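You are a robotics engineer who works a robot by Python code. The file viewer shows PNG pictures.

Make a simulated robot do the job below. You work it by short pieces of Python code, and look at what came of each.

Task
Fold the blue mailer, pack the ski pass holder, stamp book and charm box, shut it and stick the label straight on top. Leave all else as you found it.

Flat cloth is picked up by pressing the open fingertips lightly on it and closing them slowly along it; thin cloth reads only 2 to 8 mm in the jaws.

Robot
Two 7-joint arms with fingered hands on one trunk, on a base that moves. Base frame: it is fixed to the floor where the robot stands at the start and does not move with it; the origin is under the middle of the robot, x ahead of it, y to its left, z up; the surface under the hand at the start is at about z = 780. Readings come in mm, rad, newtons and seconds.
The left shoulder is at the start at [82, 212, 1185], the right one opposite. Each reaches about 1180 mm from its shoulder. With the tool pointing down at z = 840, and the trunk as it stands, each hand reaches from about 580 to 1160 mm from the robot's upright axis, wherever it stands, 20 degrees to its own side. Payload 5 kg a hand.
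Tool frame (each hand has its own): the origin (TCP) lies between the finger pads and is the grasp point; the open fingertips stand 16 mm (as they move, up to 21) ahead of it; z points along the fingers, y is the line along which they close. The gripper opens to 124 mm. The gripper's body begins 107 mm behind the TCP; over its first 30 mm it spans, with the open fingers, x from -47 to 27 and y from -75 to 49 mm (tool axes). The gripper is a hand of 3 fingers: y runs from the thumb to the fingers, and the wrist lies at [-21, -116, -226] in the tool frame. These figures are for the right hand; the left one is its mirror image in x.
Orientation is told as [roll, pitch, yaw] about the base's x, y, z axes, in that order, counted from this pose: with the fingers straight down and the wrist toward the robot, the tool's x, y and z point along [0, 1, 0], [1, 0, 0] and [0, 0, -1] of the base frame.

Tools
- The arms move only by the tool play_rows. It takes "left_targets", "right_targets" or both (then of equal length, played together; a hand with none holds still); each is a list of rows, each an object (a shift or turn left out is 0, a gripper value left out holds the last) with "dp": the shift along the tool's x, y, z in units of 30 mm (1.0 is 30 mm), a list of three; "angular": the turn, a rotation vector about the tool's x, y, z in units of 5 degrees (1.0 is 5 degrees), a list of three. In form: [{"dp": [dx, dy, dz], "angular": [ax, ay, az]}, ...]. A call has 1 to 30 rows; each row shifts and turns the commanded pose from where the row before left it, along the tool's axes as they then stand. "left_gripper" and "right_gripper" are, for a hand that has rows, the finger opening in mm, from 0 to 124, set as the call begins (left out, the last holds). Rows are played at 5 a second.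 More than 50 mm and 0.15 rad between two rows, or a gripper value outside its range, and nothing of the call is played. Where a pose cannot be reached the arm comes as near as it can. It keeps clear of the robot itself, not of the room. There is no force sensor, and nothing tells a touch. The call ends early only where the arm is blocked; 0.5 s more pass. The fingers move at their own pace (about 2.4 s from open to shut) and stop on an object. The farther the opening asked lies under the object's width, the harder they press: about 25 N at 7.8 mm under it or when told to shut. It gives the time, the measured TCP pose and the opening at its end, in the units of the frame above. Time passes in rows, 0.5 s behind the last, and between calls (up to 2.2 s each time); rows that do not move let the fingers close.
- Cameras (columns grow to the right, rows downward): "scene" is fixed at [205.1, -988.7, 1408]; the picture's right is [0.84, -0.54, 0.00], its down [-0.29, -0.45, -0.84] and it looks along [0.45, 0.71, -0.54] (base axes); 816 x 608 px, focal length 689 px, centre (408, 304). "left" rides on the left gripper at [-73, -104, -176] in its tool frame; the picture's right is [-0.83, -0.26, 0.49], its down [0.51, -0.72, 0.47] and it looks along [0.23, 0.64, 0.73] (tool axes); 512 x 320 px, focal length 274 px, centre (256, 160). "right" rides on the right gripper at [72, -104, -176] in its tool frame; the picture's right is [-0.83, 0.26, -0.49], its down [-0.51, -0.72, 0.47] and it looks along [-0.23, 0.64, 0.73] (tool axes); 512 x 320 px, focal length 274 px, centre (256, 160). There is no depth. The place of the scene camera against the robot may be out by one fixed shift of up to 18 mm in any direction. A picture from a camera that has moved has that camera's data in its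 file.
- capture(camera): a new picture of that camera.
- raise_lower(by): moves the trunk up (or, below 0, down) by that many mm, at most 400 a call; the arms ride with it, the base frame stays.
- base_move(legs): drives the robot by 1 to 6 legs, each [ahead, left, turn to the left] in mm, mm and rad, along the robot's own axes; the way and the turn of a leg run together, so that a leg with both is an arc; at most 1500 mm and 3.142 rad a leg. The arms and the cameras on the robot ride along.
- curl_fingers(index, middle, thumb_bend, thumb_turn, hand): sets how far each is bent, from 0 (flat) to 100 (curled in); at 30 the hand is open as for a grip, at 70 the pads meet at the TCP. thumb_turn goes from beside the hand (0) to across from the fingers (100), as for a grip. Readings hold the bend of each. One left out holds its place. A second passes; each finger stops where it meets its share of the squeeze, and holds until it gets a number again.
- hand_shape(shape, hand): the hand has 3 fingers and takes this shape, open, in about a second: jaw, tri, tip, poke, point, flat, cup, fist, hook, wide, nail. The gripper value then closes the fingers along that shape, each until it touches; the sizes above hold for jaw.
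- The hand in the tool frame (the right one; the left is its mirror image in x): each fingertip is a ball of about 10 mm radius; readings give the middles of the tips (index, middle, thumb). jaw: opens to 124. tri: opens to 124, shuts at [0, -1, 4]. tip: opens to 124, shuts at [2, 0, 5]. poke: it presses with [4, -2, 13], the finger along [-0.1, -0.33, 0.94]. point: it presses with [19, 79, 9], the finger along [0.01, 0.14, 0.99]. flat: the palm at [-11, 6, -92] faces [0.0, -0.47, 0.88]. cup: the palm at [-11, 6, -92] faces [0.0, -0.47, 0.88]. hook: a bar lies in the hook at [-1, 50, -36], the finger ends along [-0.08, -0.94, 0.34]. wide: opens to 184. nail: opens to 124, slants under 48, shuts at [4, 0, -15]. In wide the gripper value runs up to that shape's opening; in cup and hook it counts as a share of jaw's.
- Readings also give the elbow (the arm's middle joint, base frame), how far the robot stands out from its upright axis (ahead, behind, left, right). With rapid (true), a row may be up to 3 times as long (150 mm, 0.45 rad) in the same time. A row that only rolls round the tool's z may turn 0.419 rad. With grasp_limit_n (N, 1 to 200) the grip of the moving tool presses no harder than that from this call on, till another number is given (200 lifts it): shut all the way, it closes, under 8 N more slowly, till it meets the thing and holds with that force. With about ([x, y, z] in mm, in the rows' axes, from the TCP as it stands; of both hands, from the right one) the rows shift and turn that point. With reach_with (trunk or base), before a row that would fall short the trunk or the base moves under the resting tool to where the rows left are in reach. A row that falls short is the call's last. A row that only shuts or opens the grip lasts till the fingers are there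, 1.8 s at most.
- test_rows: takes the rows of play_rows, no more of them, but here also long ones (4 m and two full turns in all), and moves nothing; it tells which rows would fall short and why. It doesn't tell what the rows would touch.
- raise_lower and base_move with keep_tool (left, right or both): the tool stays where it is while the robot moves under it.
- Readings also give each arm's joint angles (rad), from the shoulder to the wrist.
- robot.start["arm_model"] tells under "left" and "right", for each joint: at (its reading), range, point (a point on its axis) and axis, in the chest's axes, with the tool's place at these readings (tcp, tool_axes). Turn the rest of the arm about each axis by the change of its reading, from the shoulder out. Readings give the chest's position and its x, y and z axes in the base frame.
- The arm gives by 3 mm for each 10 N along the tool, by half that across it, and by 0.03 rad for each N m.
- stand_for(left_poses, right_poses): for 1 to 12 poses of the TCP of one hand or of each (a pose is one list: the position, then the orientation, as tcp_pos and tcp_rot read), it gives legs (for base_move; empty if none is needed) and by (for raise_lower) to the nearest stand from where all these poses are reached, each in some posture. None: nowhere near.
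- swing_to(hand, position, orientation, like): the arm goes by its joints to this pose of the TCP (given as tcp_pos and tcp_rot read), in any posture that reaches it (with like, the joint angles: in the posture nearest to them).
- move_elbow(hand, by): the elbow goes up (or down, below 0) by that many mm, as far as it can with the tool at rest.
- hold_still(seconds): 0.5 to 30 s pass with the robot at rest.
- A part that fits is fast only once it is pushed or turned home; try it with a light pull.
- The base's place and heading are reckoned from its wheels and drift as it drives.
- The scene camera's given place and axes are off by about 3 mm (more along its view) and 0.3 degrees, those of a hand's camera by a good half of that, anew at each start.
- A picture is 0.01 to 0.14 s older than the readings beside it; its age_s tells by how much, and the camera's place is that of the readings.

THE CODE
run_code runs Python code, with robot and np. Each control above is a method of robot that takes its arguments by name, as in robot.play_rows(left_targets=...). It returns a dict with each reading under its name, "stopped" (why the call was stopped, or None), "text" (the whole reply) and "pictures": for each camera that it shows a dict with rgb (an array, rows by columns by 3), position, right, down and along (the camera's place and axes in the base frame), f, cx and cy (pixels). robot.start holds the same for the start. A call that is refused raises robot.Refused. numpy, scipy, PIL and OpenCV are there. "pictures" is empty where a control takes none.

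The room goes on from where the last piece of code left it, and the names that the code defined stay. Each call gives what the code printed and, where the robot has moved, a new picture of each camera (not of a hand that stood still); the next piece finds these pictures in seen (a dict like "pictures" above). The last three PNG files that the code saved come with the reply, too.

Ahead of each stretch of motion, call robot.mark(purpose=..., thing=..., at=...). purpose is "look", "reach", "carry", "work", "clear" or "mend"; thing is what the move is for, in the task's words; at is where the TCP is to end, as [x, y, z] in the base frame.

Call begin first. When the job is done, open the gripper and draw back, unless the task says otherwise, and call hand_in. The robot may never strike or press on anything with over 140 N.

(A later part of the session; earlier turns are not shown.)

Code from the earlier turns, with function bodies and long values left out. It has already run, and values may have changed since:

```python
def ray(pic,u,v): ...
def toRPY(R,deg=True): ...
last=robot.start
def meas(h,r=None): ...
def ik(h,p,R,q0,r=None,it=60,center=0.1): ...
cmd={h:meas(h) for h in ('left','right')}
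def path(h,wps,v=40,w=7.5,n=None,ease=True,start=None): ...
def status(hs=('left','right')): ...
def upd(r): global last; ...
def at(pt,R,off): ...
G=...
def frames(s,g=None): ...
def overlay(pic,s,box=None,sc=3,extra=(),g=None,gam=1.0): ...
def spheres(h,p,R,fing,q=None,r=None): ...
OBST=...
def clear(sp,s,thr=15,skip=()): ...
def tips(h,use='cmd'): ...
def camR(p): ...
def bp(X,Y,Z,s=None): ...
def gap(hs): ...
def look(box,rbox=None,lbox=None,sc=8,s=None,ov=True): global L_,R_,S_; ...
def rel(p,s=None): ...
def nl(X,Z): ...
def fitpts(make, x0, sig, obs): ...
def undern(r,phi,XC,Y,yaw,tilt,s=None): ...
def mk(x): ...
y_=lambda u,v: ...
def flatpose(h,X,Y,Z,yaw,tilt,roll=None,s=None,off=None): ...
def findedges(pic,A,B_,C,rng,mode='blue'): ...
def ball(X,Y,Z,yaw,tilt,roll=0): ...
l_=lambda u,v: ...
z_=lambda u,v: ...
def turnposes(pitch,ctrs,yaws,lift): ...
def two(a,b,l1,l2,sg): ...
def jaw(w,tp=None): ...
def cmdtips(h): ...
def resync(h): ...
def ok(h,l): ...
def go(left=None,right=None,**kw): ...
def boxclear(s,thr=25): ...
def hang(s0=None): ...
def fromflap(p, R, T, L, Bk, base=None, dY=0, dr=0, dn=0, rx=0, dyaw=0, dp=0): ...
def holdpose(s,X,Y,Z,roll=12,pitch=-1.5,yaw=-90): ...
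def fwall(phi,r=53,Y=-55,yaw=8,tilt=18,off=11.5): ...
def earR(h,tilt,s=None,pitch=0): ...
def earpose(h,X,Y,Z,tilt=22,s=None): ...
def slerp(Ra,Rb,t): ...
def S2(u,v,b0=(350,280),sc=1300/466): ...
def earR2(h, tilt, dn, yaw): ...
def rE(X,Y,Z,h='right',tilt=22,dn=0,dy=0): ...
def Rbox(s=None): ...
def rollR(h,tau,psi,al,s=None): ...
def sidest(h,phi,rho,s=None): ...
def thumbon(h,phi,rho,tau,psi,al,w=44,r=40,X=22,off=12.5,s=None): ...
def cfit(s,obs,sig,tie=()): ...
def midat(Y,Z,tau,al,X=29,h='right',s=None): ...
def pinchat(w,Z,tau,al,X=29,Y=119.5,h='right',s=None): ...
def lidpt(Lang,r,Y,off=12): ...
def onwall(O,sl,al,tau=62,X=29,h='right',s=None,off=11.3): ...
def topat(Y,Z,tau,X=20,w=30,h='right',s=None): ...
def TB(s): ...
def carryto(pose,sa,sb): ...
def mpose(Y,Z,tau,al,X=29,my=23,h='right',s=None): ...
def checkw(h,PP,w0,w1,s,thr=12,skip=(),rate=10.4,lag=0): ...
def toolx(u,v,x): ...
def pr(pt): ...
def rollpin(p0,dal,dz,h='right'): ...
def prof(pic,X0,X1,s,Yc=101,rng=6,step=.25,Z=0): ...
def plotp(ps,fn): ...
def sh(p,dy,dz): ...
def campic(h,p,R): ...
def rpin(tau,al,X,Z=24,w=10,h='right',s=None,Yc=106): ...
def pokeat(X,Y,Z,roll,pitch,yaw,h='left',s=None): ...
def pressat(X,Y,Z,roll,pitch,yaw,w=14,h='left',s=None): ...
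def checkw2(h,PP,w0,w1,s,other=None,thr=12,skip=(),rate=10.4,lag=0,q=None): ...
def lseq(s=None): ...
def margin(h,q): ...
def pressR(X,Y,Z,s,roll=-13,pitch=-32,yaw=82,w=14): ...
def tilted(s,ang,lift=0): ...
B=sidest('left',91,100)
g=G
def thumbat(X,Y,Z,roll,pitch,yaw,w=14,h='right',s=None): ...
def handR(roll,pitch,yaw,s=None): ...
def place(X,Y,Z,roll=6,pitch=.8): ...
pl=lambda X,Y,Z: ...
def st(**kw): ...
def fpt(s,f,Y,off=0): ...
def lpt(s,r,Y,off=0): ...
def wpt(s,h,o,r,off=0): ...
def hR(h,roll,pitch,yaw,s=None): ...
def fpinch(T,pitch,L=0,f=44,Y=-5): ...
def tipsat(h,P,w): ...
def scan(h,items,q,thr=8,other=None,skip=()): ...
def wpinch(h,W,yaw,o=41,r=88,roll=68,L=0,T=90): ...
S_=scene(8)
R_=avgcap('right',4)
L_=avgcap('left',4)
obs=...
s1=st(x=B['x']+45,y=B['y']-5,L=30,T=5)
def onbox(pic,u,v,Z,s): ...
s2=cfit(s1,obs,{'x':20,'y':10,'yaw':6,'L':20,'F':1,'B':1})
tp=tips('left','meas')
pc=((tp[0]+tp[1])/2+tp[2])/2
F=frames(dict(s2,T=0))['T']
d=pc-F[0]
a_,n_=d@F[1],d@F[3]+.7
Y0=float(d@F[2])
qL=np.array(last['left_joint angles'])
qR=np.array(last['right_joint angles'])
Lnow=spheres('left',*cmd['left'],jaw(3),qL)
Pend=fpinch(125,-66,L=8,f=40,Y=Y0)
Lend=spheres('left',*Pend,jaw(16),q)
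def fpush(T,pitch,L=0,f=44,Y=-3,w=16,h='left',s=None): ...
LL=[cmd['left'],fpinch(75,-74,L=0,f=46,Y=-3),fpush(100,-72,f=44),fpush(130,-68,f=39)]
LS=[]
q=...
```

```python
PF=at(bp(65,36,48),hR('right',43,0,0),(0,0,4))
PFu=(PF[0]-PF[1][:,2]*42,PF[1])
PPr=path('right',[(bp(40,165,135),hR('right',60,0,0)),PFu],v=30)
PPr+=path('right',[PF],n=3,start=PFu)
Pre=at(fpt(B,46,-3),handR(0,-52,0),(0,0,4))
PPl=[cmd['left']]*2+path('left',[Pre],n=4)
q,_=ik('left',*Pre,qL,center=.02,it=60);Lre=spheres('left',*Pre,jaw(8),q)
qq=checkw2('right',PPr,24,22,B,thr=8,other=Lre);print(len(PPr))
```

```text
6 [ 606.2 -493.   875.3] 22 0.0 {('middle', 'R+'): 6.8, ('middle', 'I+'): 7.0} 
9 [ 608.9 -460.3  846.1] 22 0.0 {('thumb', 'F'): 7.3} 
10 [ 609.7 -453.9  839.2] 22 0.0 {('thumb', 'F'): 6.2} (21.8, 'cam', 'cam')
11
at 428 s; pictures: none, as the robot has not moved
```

```python
Pre=at(fpt(B,46,-3),handR(0,-60,0),(0,0,4))
print((Pre[0]-cmd['left'][0]).round(1))
PPl=[cmd['left']]*2+path('left',[Pre],n=4)
robot.mark(purpose='mend',thing='front wall of the blue mailer, held while the flap is folded',at=PF[0].tolist())
go(left=PPl,right=PPr,lg=9,rg=22,grasp_limit_n=20)
look((385,235,625,490),(120,100,360,320),(140,120,512,320))
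```

```text
[-9.8 -0.1 13.1]
left tcp [ 653.1 -417.5 1005.8] rpy [ -0.1 -59.9  -6.8] | off cmd [ 0.2 -0.3  1.5] [-0.   0.1  0.3] | open 6.5 wide [67.0, 67.0, 67.0, 100.0]
   tips [[-8.1, 13.6, 6.2], [15.3, 14.0, 4.6], [0.1, -14.9, 2.6]] -> [[664.2, -427.0, 1014.5], [665.9, -403.6, 1015.6], [647.9, -416.8, 991.6]] q [1.463, 0.565, -1.218, 2.07, -0.539, -1.216, 1.381] elbow [281.1, 52.3, 939.1]
right tcp [ 609.4 -452.6  838.8] rpy [43.2  0.2 -6.9] | off cmd [-0.3  1.3 -0.4] [0.2 0.2 0.2] | open 22.5 wide [63.0, 63.0, 62.0, 100.0]
   tips [[9.1, 19.8, 5.5], [-16.4, 20.0, 5.2], [-1.2, -22.1, 3.1]] -> [[630.3, -444.6, 840.9], [628.2, -463.3, 823.7], [587.6, -448.7, 835.8]] q [1.677, 0.934, -1.461, 1.958, 0.654, -0.623, 1.745] elbow [219.2, -965.5, 1054.3]
at 431 s; pictures: scene, right, left, a.png, b.png, c.png
```

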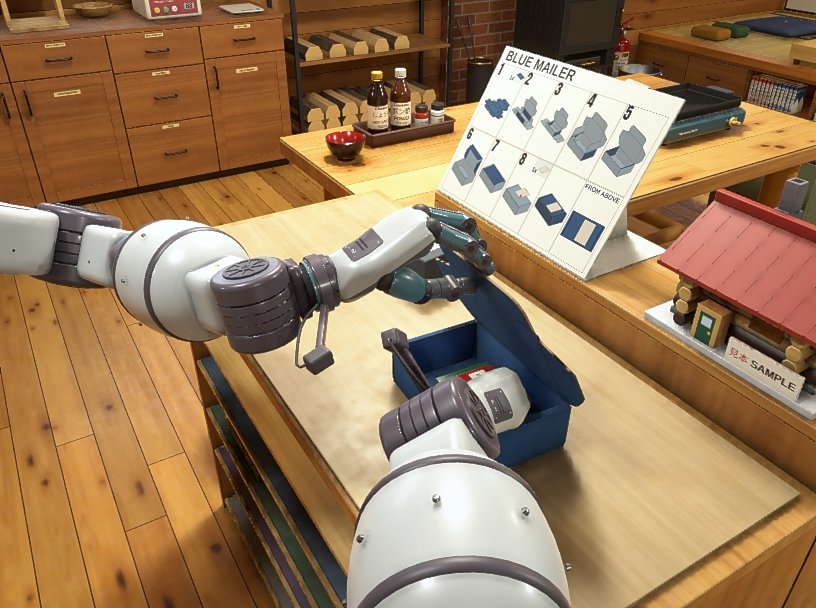

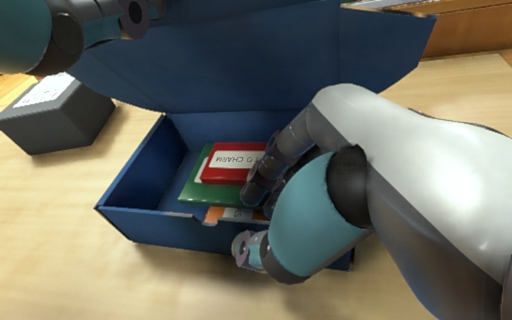

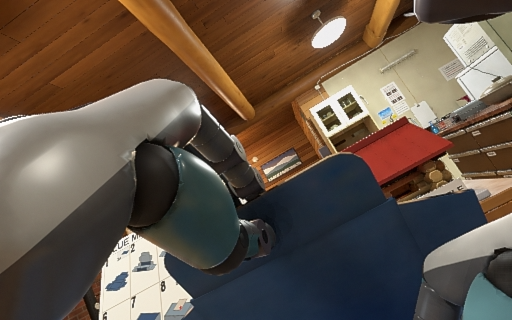

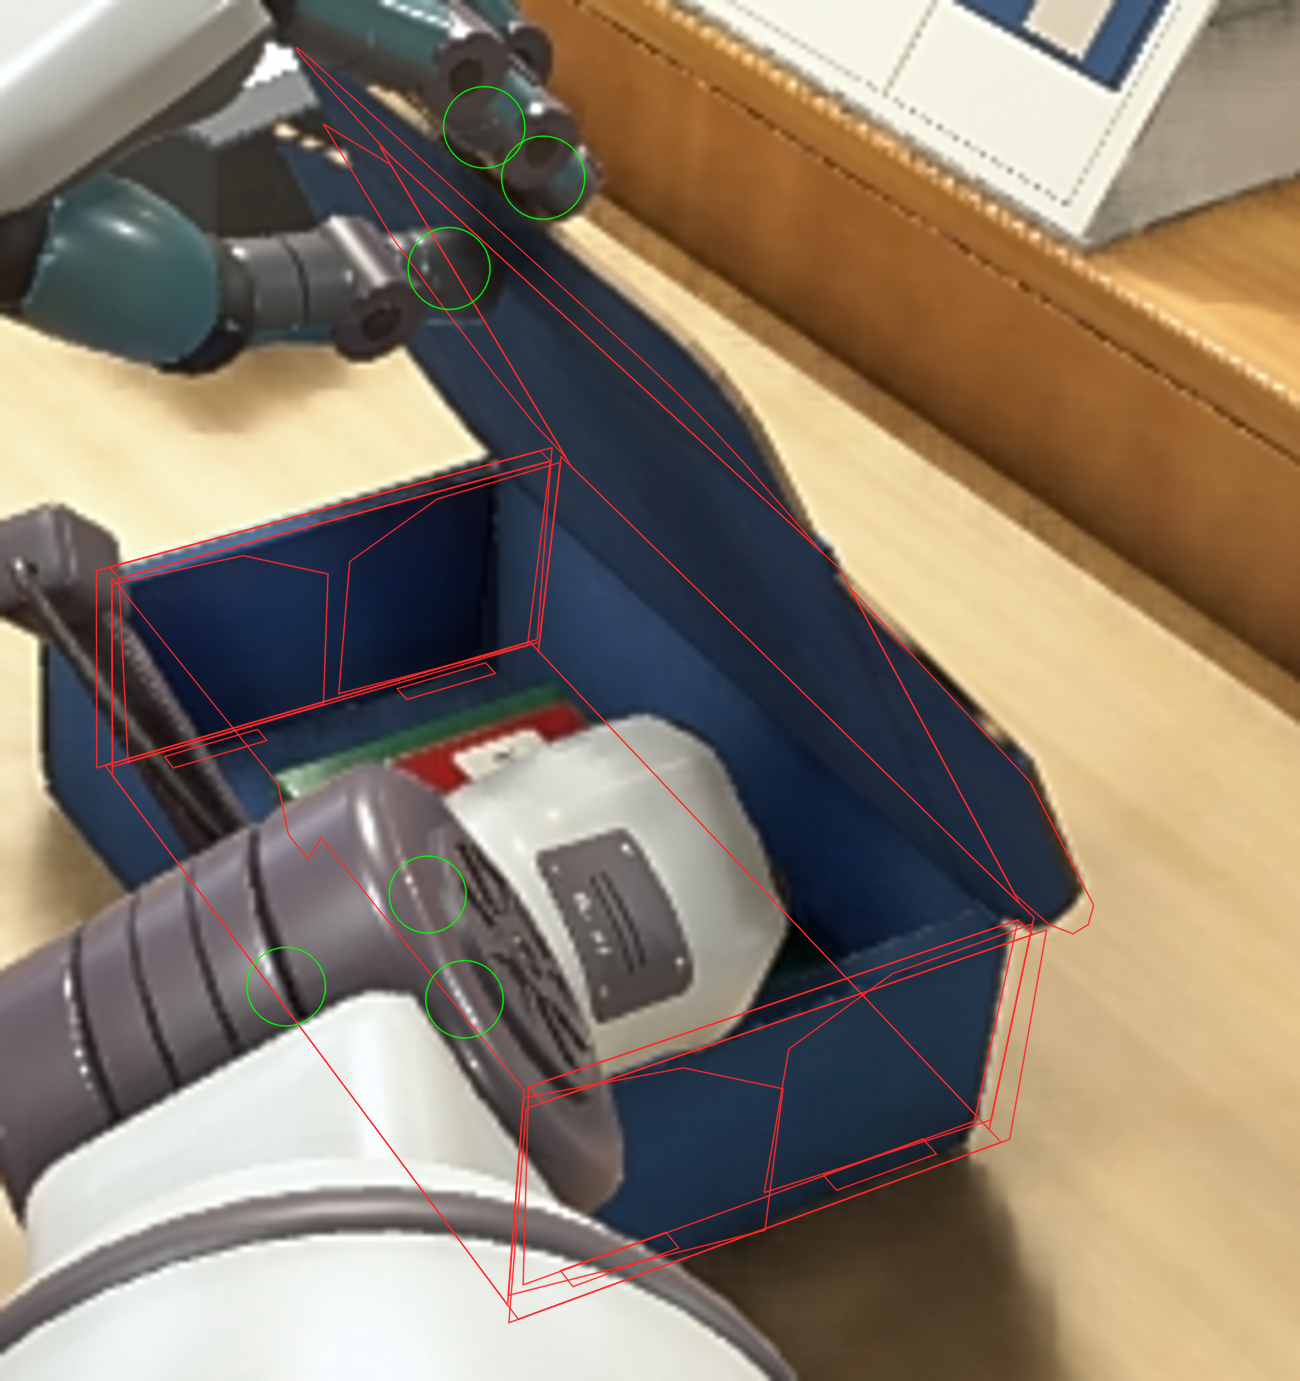

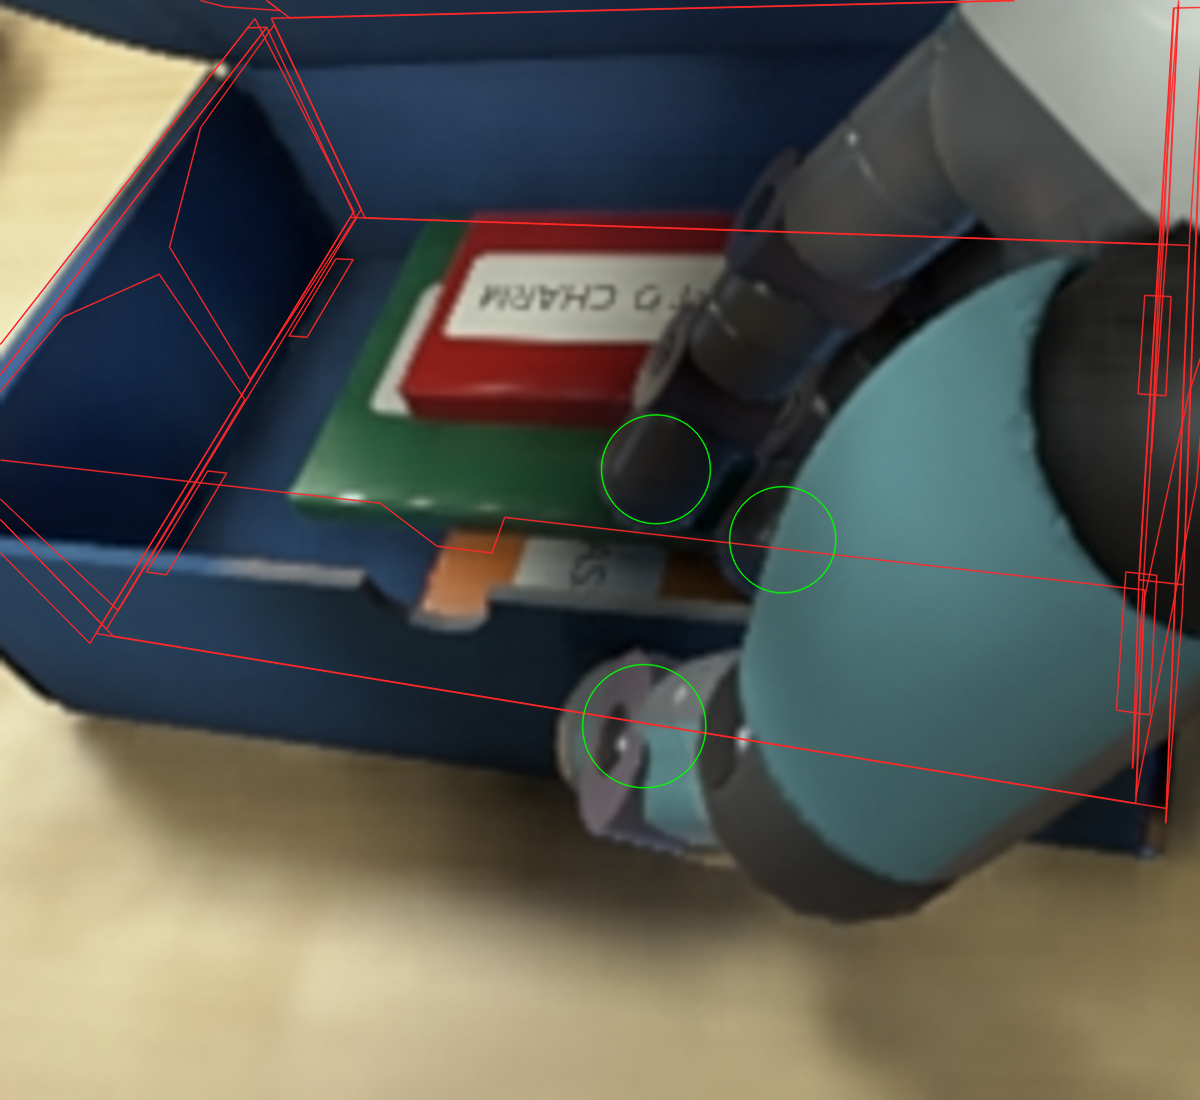

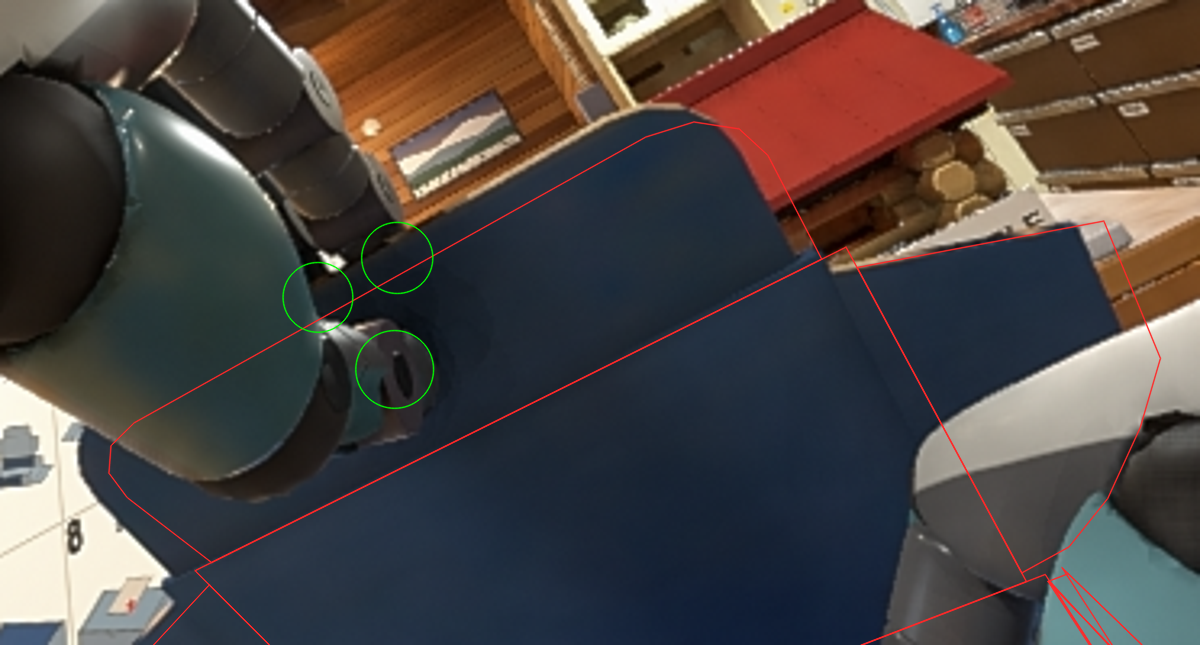

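```python
obs=[(S_,(385,235),1300/240,[('O-',0,g['so'],48,785),('O-',g['ho'],-g['so'],495,462),('O+',g['ho'],-g['so'],1003,915),('O+',0,-g['so'],968,1152),('L',g['ld'],g['lw'],830,552),('W+',g['wl'],g['w2'],1028,760)]),
     (R_,(120,100),5,[('F',g['hf'],-11,367,573),('F',g['hf'],11,490,597),('O-',g['ho'],-g['so'],215,65),('O+',0,g['so'],1155,852)]),
     (L_,(140,120),1200/372,[('L',g['ld'],g['lw'],815,250),('W+',g['wl'],g['w2'],1077,226),('L',g['ld'],-g['lw'],165,582)])]
s2=cfit(B,obs,{'x':20,'y':10,'yaw':6,'L':20,'F':1,'B':1})
B.update({k:s2[k] for k in('x','y','yaw','L','F','B')})
def pinchloc(h='left',s=None):
    tp=tips(h,'meas');pc=((tp[0]+tp[1])/2+tp[2])/2
    F=frames(dict(s or B,T=0))['T'];d=pc-F[0];a_,n_=d@F[1],d@F[3]+.7
    return float(np.hypot(a_,n_)),float(np.degrees(np.arctan2(n_,a_))),float(d@F[2])
print(pinchloc(),[rel(t).round(1) for t in tips('right','meas')])
```

```text
{'x': 669.1, 'y': -419.2, 'yaw': -184.3, 'L': 30.8, 'F': 88.6, 'B': 86.7} err [1.  2.7 2.1 4.4 0.3 0.5 3.8 3.6 3.2 3.1 3.7 1.1 0.2]
(42.248007188411414, 5.250159962095943, -2.208311742213848) [array([36.8, 28.3, 52.6]), array([37.5, 47.1, 35.4]), array([79. , 35.6, 47.5])]
at 431 s; pictures: none, as the robot has not moved
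```

```python
s3=cfit(B,obs,{'x':20,'y':10,'yaw':6,'L':20,'F':.7,'B':.7,'z':8,'rx':4,'ry':6})
for X,Y in ((65,109),(65,-109),(-65,109),(-65,-109)):print(X,Y,(bp(X,Y,0,s3)[2]-788.3).round(1))
print(pinchloc(s=s3),[rel(t,s3).round(1) for t in tips('right','meas')])
overlay(R_,s3,(60,60,400,320),3.6,[],gam=.7).save('b.png')
```

```text
{'x': 670.9, 'y': -418.9, 'yaw': -184.9, 'L': 28.1, 'F': 89.4, 'B': 87.3, 'z': 784.8, 'rx': 0.2, 'ry': 1.0} err [1.4 1.3 2.8 3.6 0.9 0.6 2.5 1.9 1.3 2.  2.4 0.8 1.9]
65 109 -4.2
65 -109 -4.9
-65 109 -2.0
-65 -109 -2.8
(44.61307875695795, 8.65641980321755, -0.8518676006798315) [array([37.3, 29.3, 56.7]), array([38.1, 48.1, 39.4]), array([79.6, 37.1, 52.2])]
at 431 s; pictures: b.png
```

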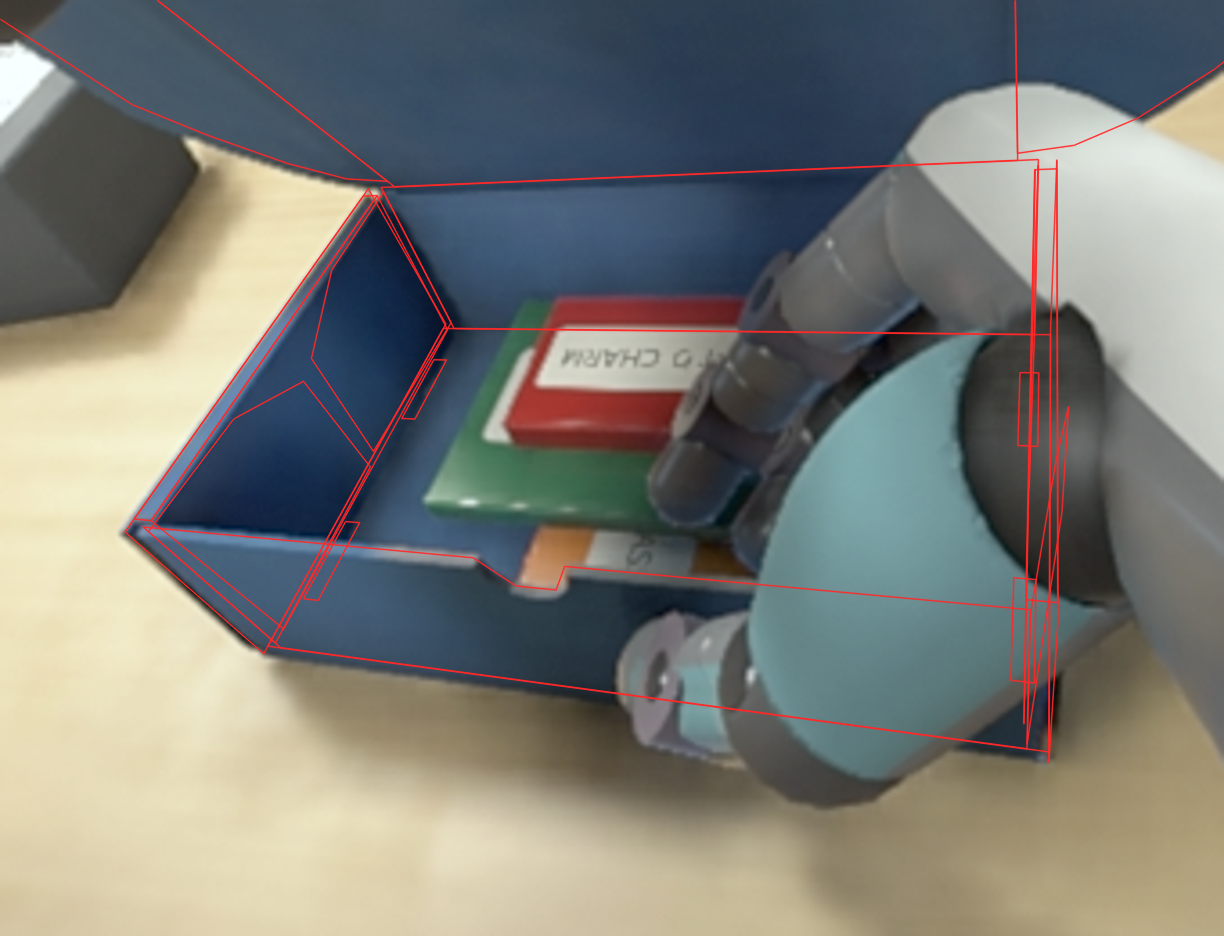

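```python
status()
print(B); print(G)
import inspect
look((380,100,816,520),(0,0,512,320),(0,0,512,320))
```

```text
left tcp [ 653.1 -417.5 1005.8] rpy [ -0.1 -59.9  -6.8] | off cmd [ 0.2 -0.3  1.5] [-0.   0.1  0.3] | open 6.5 wide [67.0, 67.0, 67.0, 100.0]
   tips [[-8.1, 13.6, 6.2], [15.3, 14.0, 4.6], [0.1, -14.9, 2.6]] -> [[664.2, -427.0, 1014.5], [665.9, -403.6, 1015.6], [647.9, -416.8, 991.6]] q [1.463, 0.565, -1.218, 2.07, -0.539, -1.216, 1.381] elbow [281.1, 52.3, 939.1]
right tcp [ 609.4 -452.6  838.8] rpy [43.2  0.2 -6.9] | off cmd [-0.3  1.3 -0.4] [0.2 0.2 0.2] | open 22.5 wide [63.0, 63.0, 62.0, 100.0]
   tips [[9.1, 19.8, 5.5], [-16.4, 20.0, 5.2], [-1.2, -22.1, 3.1]] -> [[630.3, -444.6, 840.9], [628.2, -463.3, 823.7], [587.6, -448.7, 835.8]] q [1.677, 0.934, -1.461, 1.958, 0.654, -0.623, 1.745] elbow [219.2, -965.5, 1054.3]
{'x': np.float64(669.0986543937746), 'y': np.float64(-419.2175695868334), 'z': 788.3, 'yaw': np.float64(-184.3372119461506), 'F': np.float64(88.6189211752663), 'B': np.float64(86.74494209933171), 'L': np.float64(30.77947716041683), 'T': 8.583891290109582, 'FE+': np.float64(83.05065767961152), 'FE-': np.float64(89.95748478860084), 'BE+': np.float64(90.62153188582342), 'BE-': 90, 'W+': 0.0, 'W-': 0.0, 'O+': np.float64(90.01947547774424), 'O-': 90, 'R+': 90.0, 'R-': 90, 'I+': 90.0, 'I-': 90, 'rx': 0, 'ry': 0}
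{'a': np.float64(65.5755749773549), 'b': 109, 'hf': np.float64(64.74303463009623), 'hb': 64.5, 'bw': np.float64(104.27405999762152), 'el': np.float64(63.36116441145294), 'e0': 3, 'e1': np.float64(62.62653901212213), 'e2': np.float64(60.161436708416254), 'e2l': np.float64(37.91160555278949), 'e3': np.float64(46.491731109617426), 'ho': 64.5, 'so': 68, 'br': 5.5, 'hi': np.float64(60.80423401729862), 'si0': np.float64(64.19574543262286), 'si1': np.float64(61.36689401383284), 'ld': np.float64(129.42172043956694), 'lw': 99, 'wl': np.float64(52.29991903539025), 'w0': 4, 'w1': np.float64(57.558584032989216), 'w2': np.float64(103.75335375870499), 'w3': np.float64(122.6980842055372), 'fl': np.float64(56.43305553904097), 'fw': np.float64(92.90719088868416), 'fr': np.float64(20.486206821635758), 'sy': 103, 'sw': 2.7, 's0': 21.5, 's1': 49.5, 'wa': np.float64(2.837147518435671), 'wb': np.float64(14.798326285362561), 'wc': np.float64(34.368150430382485)}
at 431 s; pictures: a.png, b.png, c.png
```

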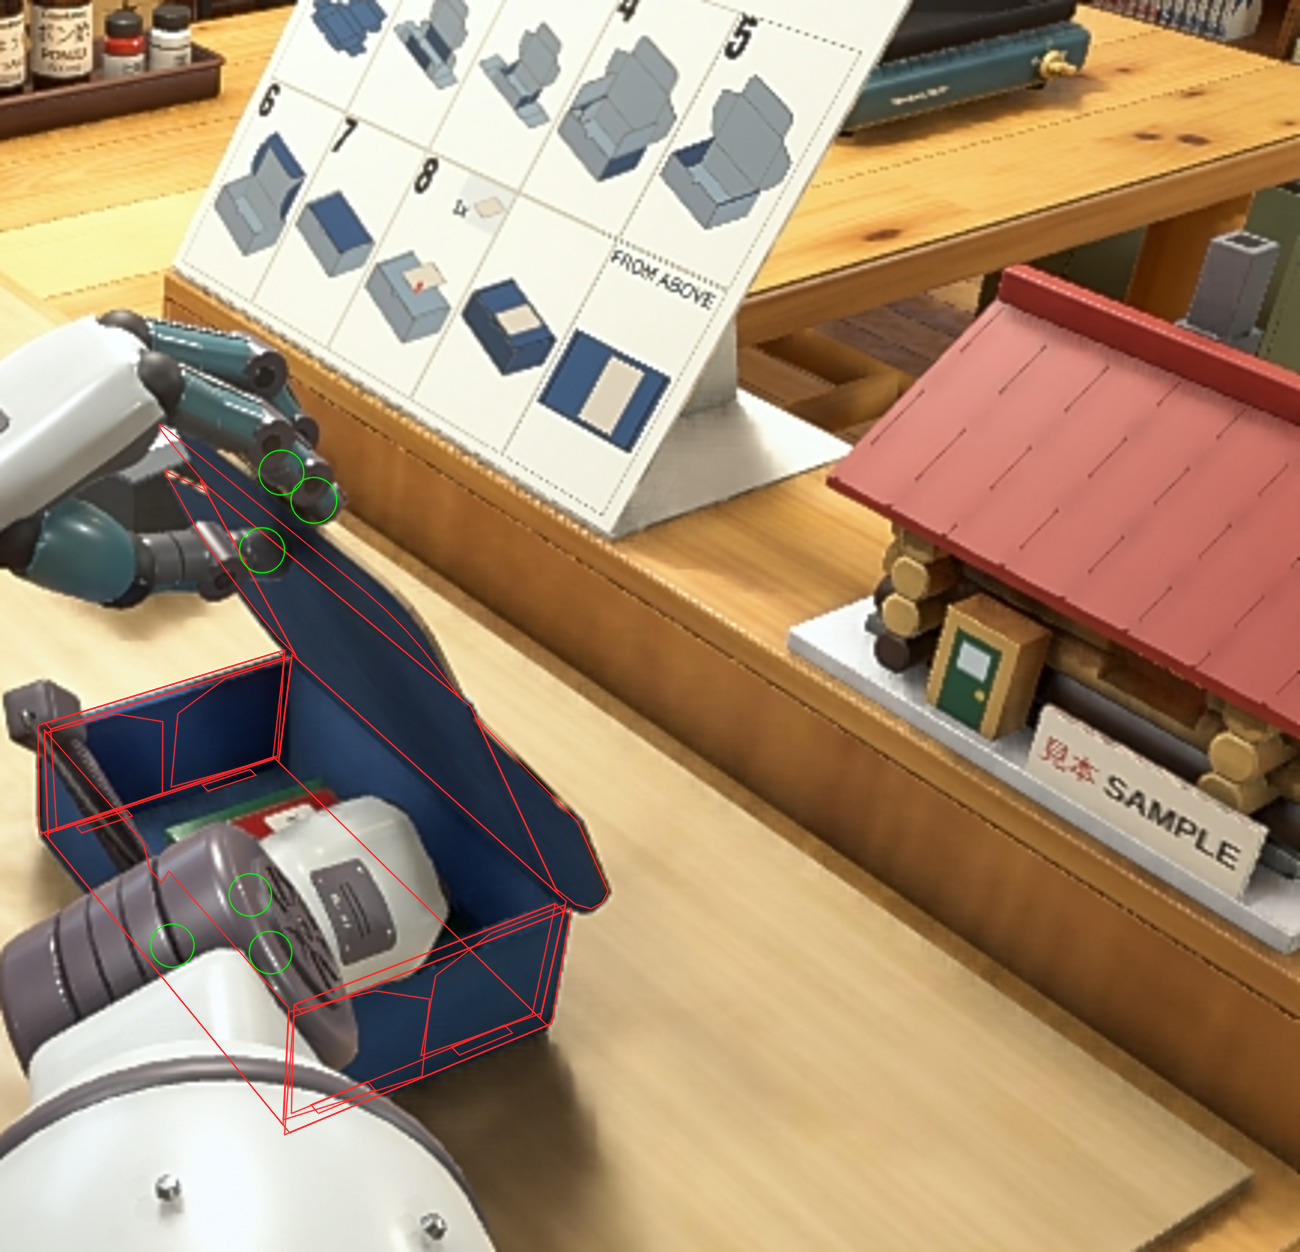

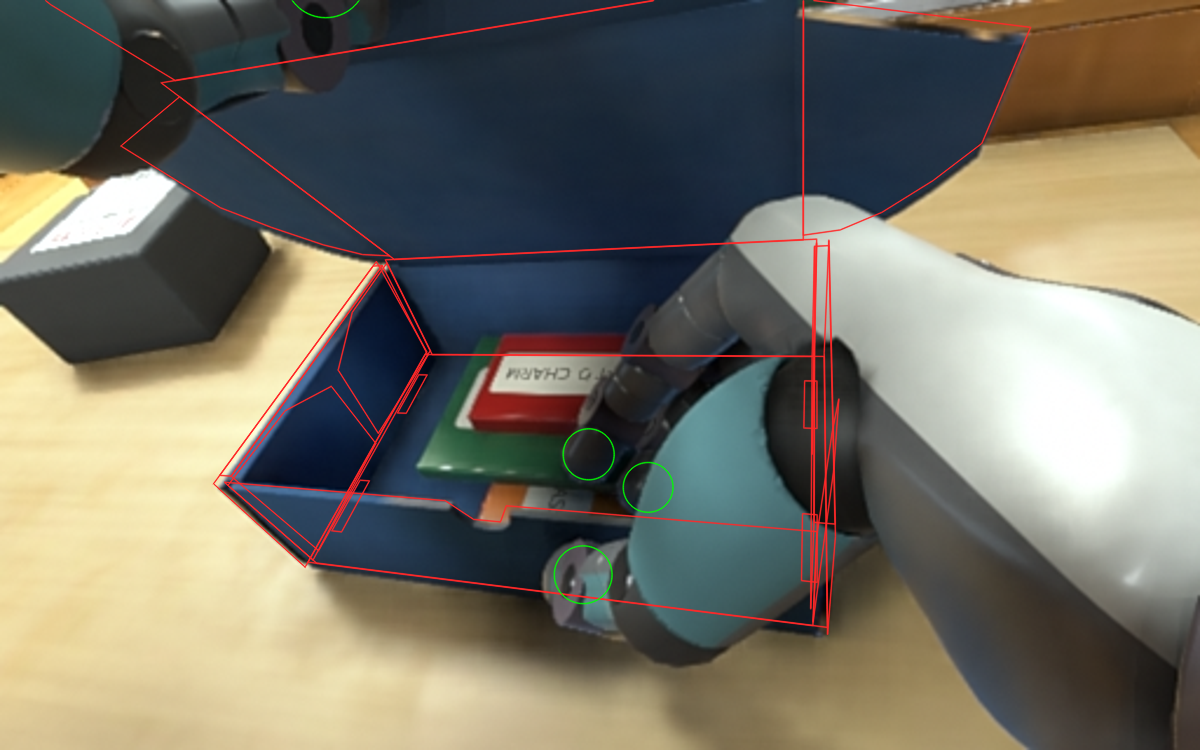

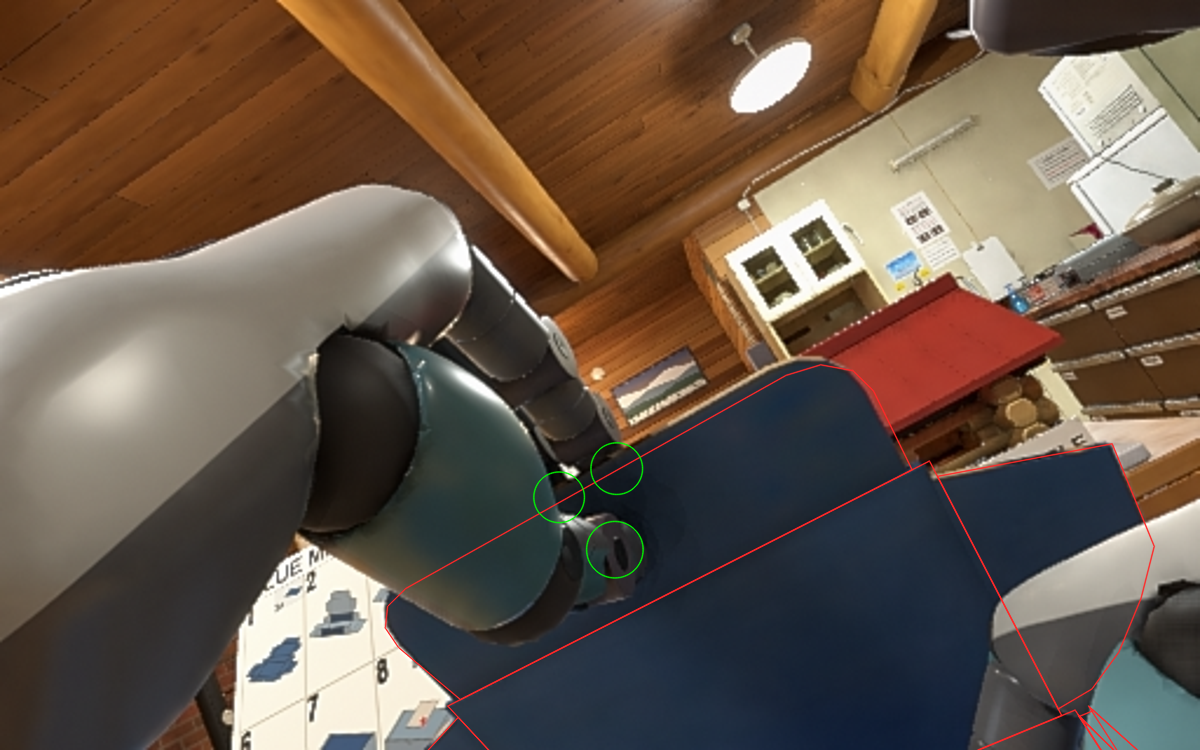

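```python
Pc=at(bp(65,36,48),hR('right',43,0,0),(0,0,4))
print(Pc[0], toRPY(Pc[1]), cmd['right'][0], toRPY(cmd['right'][1]))
print([rel(t) for t in tips('right','meas')])
```

```text
[ 601.4 -452.9  839.2] [43.   0.  -4.3] [ 609.7 -453.9  839.2] [43.   0.  -7.1]
[array([36.8, 28.3, 52.6]), array([37.5, 47.1, 35.4]), array([79. , 35.6, 47.5])]
at 431 s; pictures: none, as the robot has not moved
```

```python
robot.mark(purpose='reach',thing='blue mailer (front wall, to hold the box)',at=[float(x) for x in Pc[0]])
Pc2=(Pc[0]+np.array([0,0,-0.0]),Pc[1])
r=go(right=path('right',[Pc2],n=3),rg=0,grasp_limit_n=35)
status()
print([rel(t) for t in tips('right','meas')])
look((380,200,700,520),(0,0,512,320),(0,0,512,320))
```

```text
right tcp [ 602.3 -452.1  837.8] rpy [43.2  0.2 -4.2] | off cmd [ 0.9  0.8 -1.4] [0.2 0.2 0.2] | open 7.9 wide [70.0, 70.0, 62.0, 100.0]
   tips [[8.8, 7.4, 5.5], [-16.5, 7.4, 5.1], [-0.1, -22.0, 3.4]] -> [[610.4, -442.5, 839.8], [609.0, -461.2, 822.8], [580.5, -448.2, 835.3]] q [1.693, 0.946, -1.484, 1.957, 0.707, -0.581, 1.682] elbow [217.7, -967.4, 1064.0]
left tcp [ 653.5 -417.4 1005.3] rpy [ -0.1 -59.8  -6.8] | off cmd [ 0.6 -0.2  1. ] [-0.   0.2  0.3] | open 8.3 wide [68.0, 67.0, 67.0, 100.0]
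   tips [[-9.4, 13.4, 4.6], [15.3, 14.0, 4.6], [0.1, -14.9, 2.6]] -> [[663.0, -428.0, 1014.6], [666.3, -403.5, 1015.1], [648.3, -416.7, 991.1]] q [1.463, 0.565, -1.218, 2.07, -0.539, -1.215, 1.381] elbow [281.1, 52.3, 939.1]
right tcp [ 602.3 -452.1  837.8] rpy [43.2  0.2 -4.2] | off cmd [ 0.9  0.8 -1.4] [0.2 0.2 0.2] | open 7.9 wide [70.0, 70.0, 62.0, 100.0]
   tips [[8.8, 7.4, 5.5], [-16.5, 7.4, 5.1], [-0.1, -22.0, 3.4]] -> [[610.4, -442.5, 839.8], [609.0, -461.2, 822.8], [580.5, -448.2, 835.3]] q [1.693, 0.946, -1.484, 1.957, 0.707, -0.581, 1.682] elbow [217.7, -967.4, 1064.0]
[array([56.7, 27.6, 51.5]), array([56.7, 46.4, 34.5]), array([86.1, 35.6, 47. ])]
at 432 s; pictures: scene, right, a.png, b.png, c.png
```

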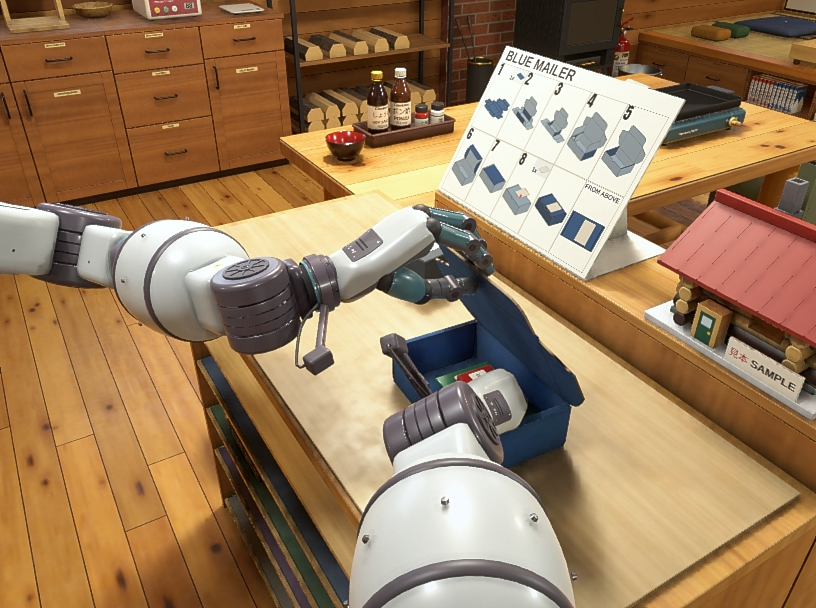

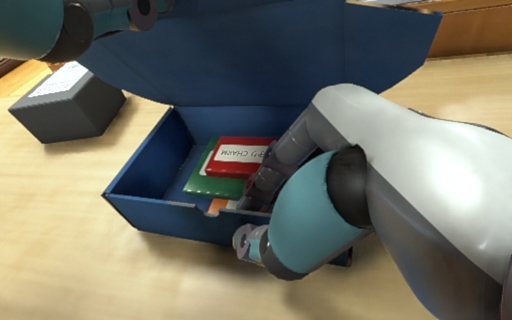

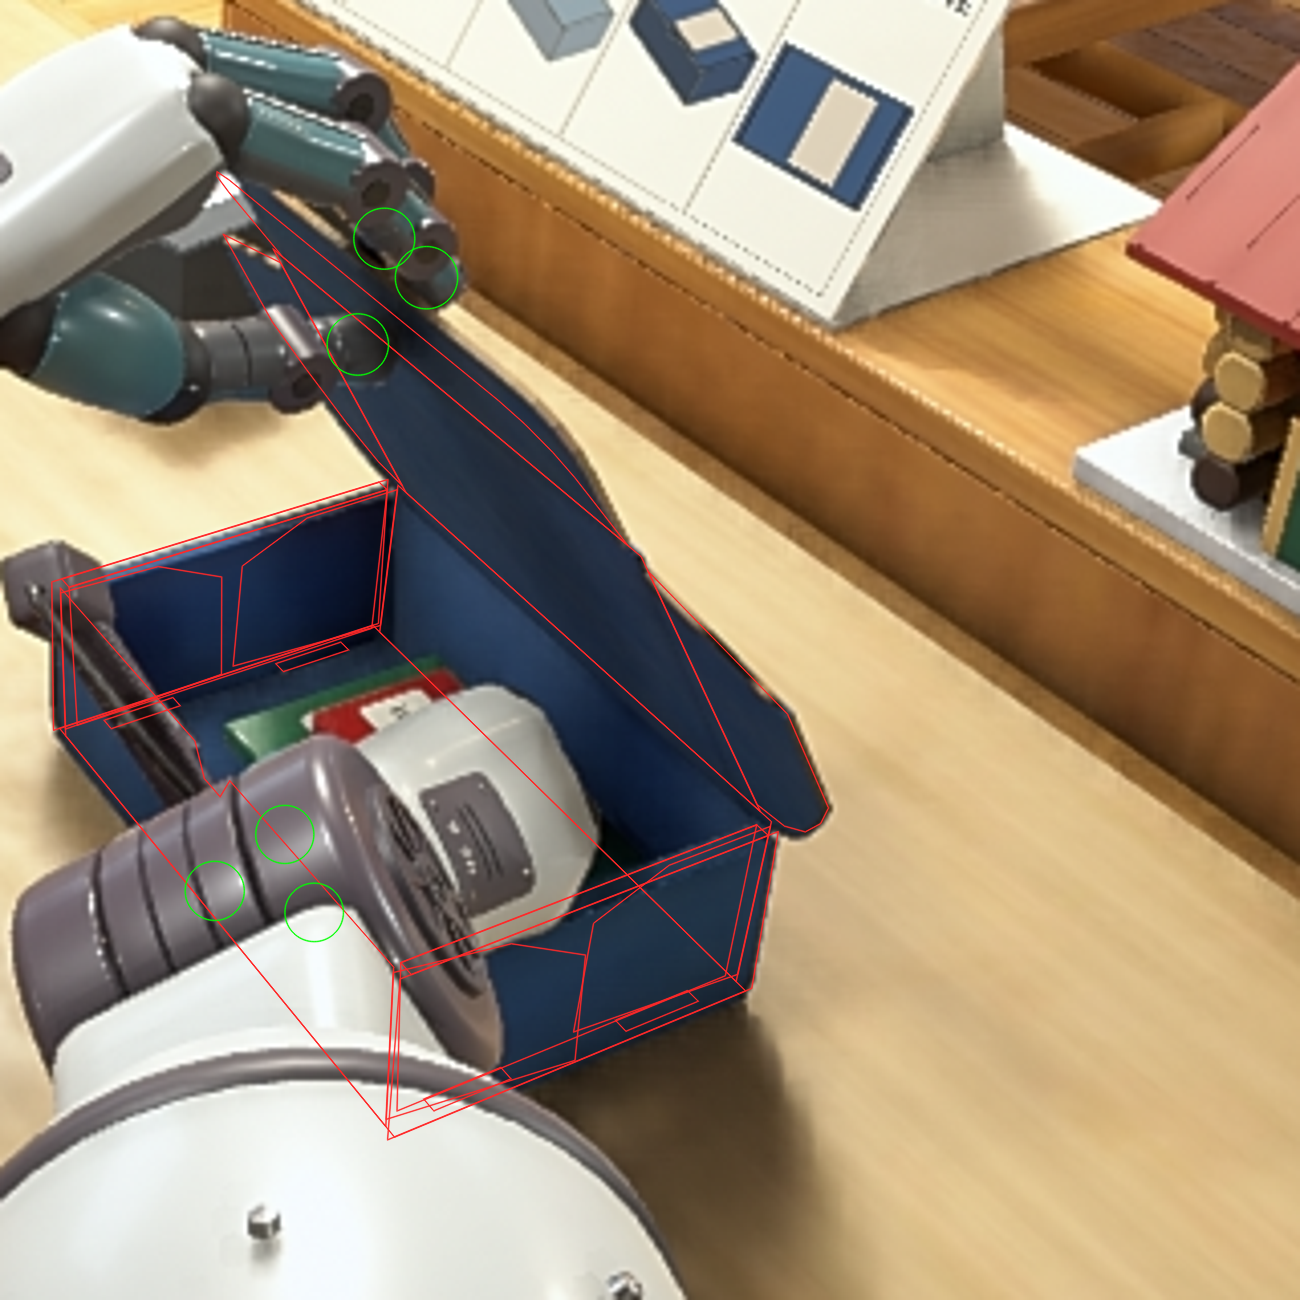

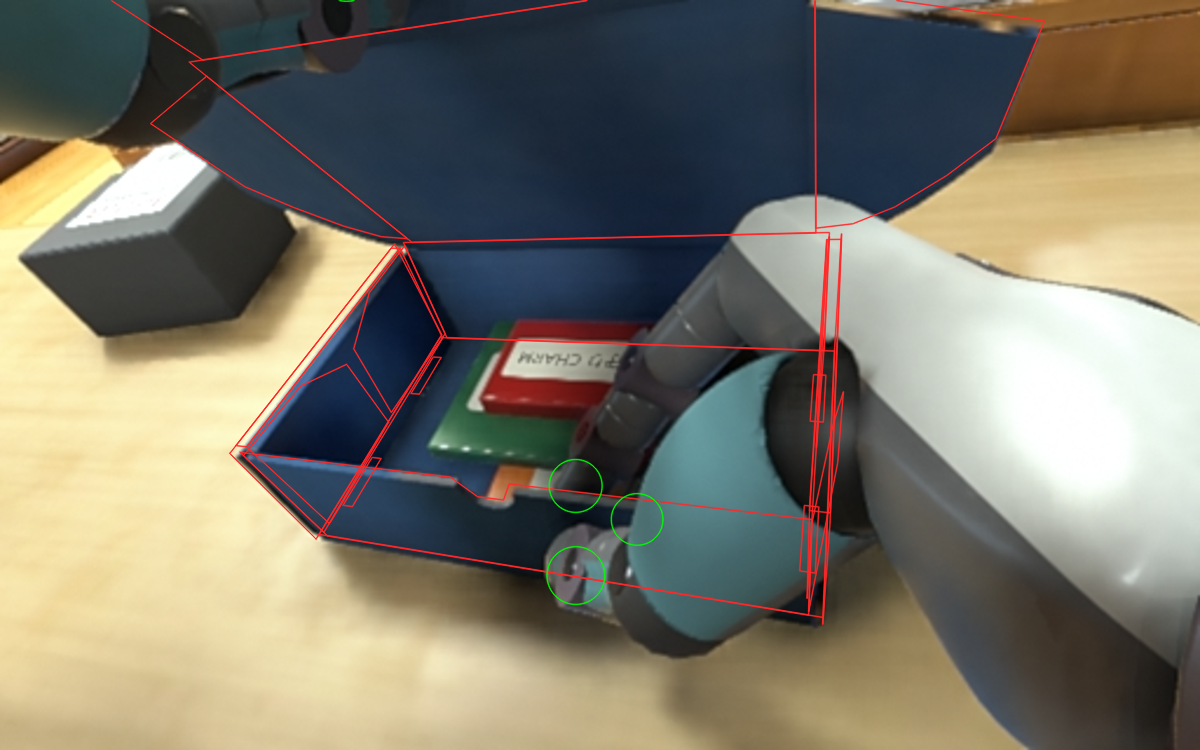

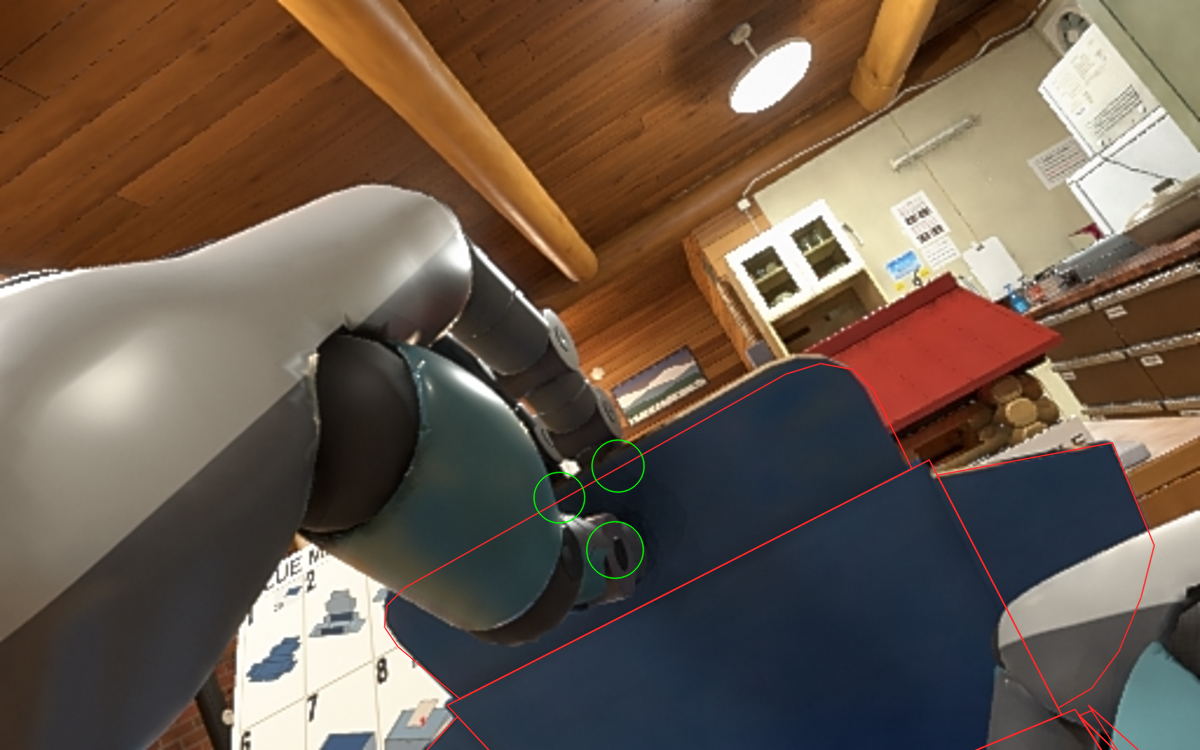

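```python
r=robot.hold_still(seconds=0.5);upd(r)
status('right') if False else status()
print(r['text'])
print([rel(t) for t in tips('right','meas')])
sp=spheres('right',*meas('right'),jaw(22),np.array(last['right_joint angles']))
print(clear(sp,B,20))
```

```text
left tcp [ 653.5 -417.4 1005.4] rpy [ -0.1 -59.8  -6.8] | off cmd [ 0.6 -0.2  1.1] [-0.   0.2  0.3] | open 6.8 wide [66.0, 67.0, 67.0, 100.0]
   tips [[-7.7, 13.5, 5.3], [15.3, 14.0, 4.6], [0.1, -14.9, 2.6]] -> [[663.9, -426.4, 1014.4], [666.3, -403.5, 1015.2], [648.3, -416.7, 991.2]] q [1.463, 0.565, -1.218, 2.07, -0.539, -1.215, 1.381] elbow [281.1, 52.3, 939.1]
right tcp [ 602.6 -451.8  836.5] rpy [43.2  0.2 -4.3] | off cmd [ 1.2  1.1 -2.7] [0.2 0.2 0. ] | open 4.4 wide [71.0, 71.0, 67.0, 100.0]
   tips [[8.2, 5.3, 4.0], [-15.0, 5.7, 2.8], [-0.5, -13.1, 2.0]] -> [[608.5, -443.5, 839.2], [607.6, -461.2, 824.2], [589.6, -449.8, 834.7]] q [1.693, 0.946, -1.484, 1.957, 0.705, -0.583, 1.684] elbow [217.7, -967.4, 1064.0]
time: 432.9
left_tcp_pos: [653.5, -417.4, 1005.4]
left_tcp_rot: [-0.002, -1.043, -0.118]
left_opening: 6.8
left_shape: wide
left_bend: [66.0, 67.0, 67.0, 100.0]
left_fingertips: [[-7.7, 13.5, 5.3], [15.3, 14.0, 4.6], [0.1, -14.9, 2.6]]
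left_joint angles: [1.463, 0.565, -1.218, 2.07, -0.539, -1.215, 1.381]
left_elbow: [281.1, 52.3, 939.1]
right_tcp_pos: [602.6, -451.8, 836.5]
right_tcp_rot: [0.754, 0.003, -0.075]
right_opening: 4.4
right_shape: wide
right_bend: [71.0, 71.0, 67.0, 100.0]
right_fingertips: [[8.2, 5.3, 4.0], [-15.0, 5.7, 2.8], [-0.5, -13.1, 2.0]]
right_joint angles: [1.693, 0.946, -1.484, 1.957, 0.705, -0.583, 1.684]
right_elbow: [217.7, -967.4, 1064.0]
trunk travel left (down, up): [-379.0, 184.0]
robot x, y, heading: [-146.4, -387.8, -0.0]
stands out: [829.0, 277.0, 525.0, 661.0]
chest position: [-82.3, -386.7, 1194.7]
chest axes: [[0.8569, -0.0016, -0.5155], [0.0019, 1.0, 0.0], [0.5155, -0.001, 0.8569]]
[array([58.5, 28.8, 50.9]), array([58.2, 46.5, 35.9]), array([77. , 36.5, 46.4])]
{('index', 'F'): 13.4, ('middle', 'F'): 12.9, ('thumb', 'F'): 3.6, ('middle', 'FE+'): 16.8, ('palm', 'FE+'): 18.7, ('middle', 'O+'): 12.7, ('palm', 'O+'): 13.5, ('middle', 'R+'): 7.4, ('palm', 'R+'): 11.5, ('middle', 'I+'): 7.5, ('palm', 'I+'): 13.1}
at 433 s; pictures: scene, right
```

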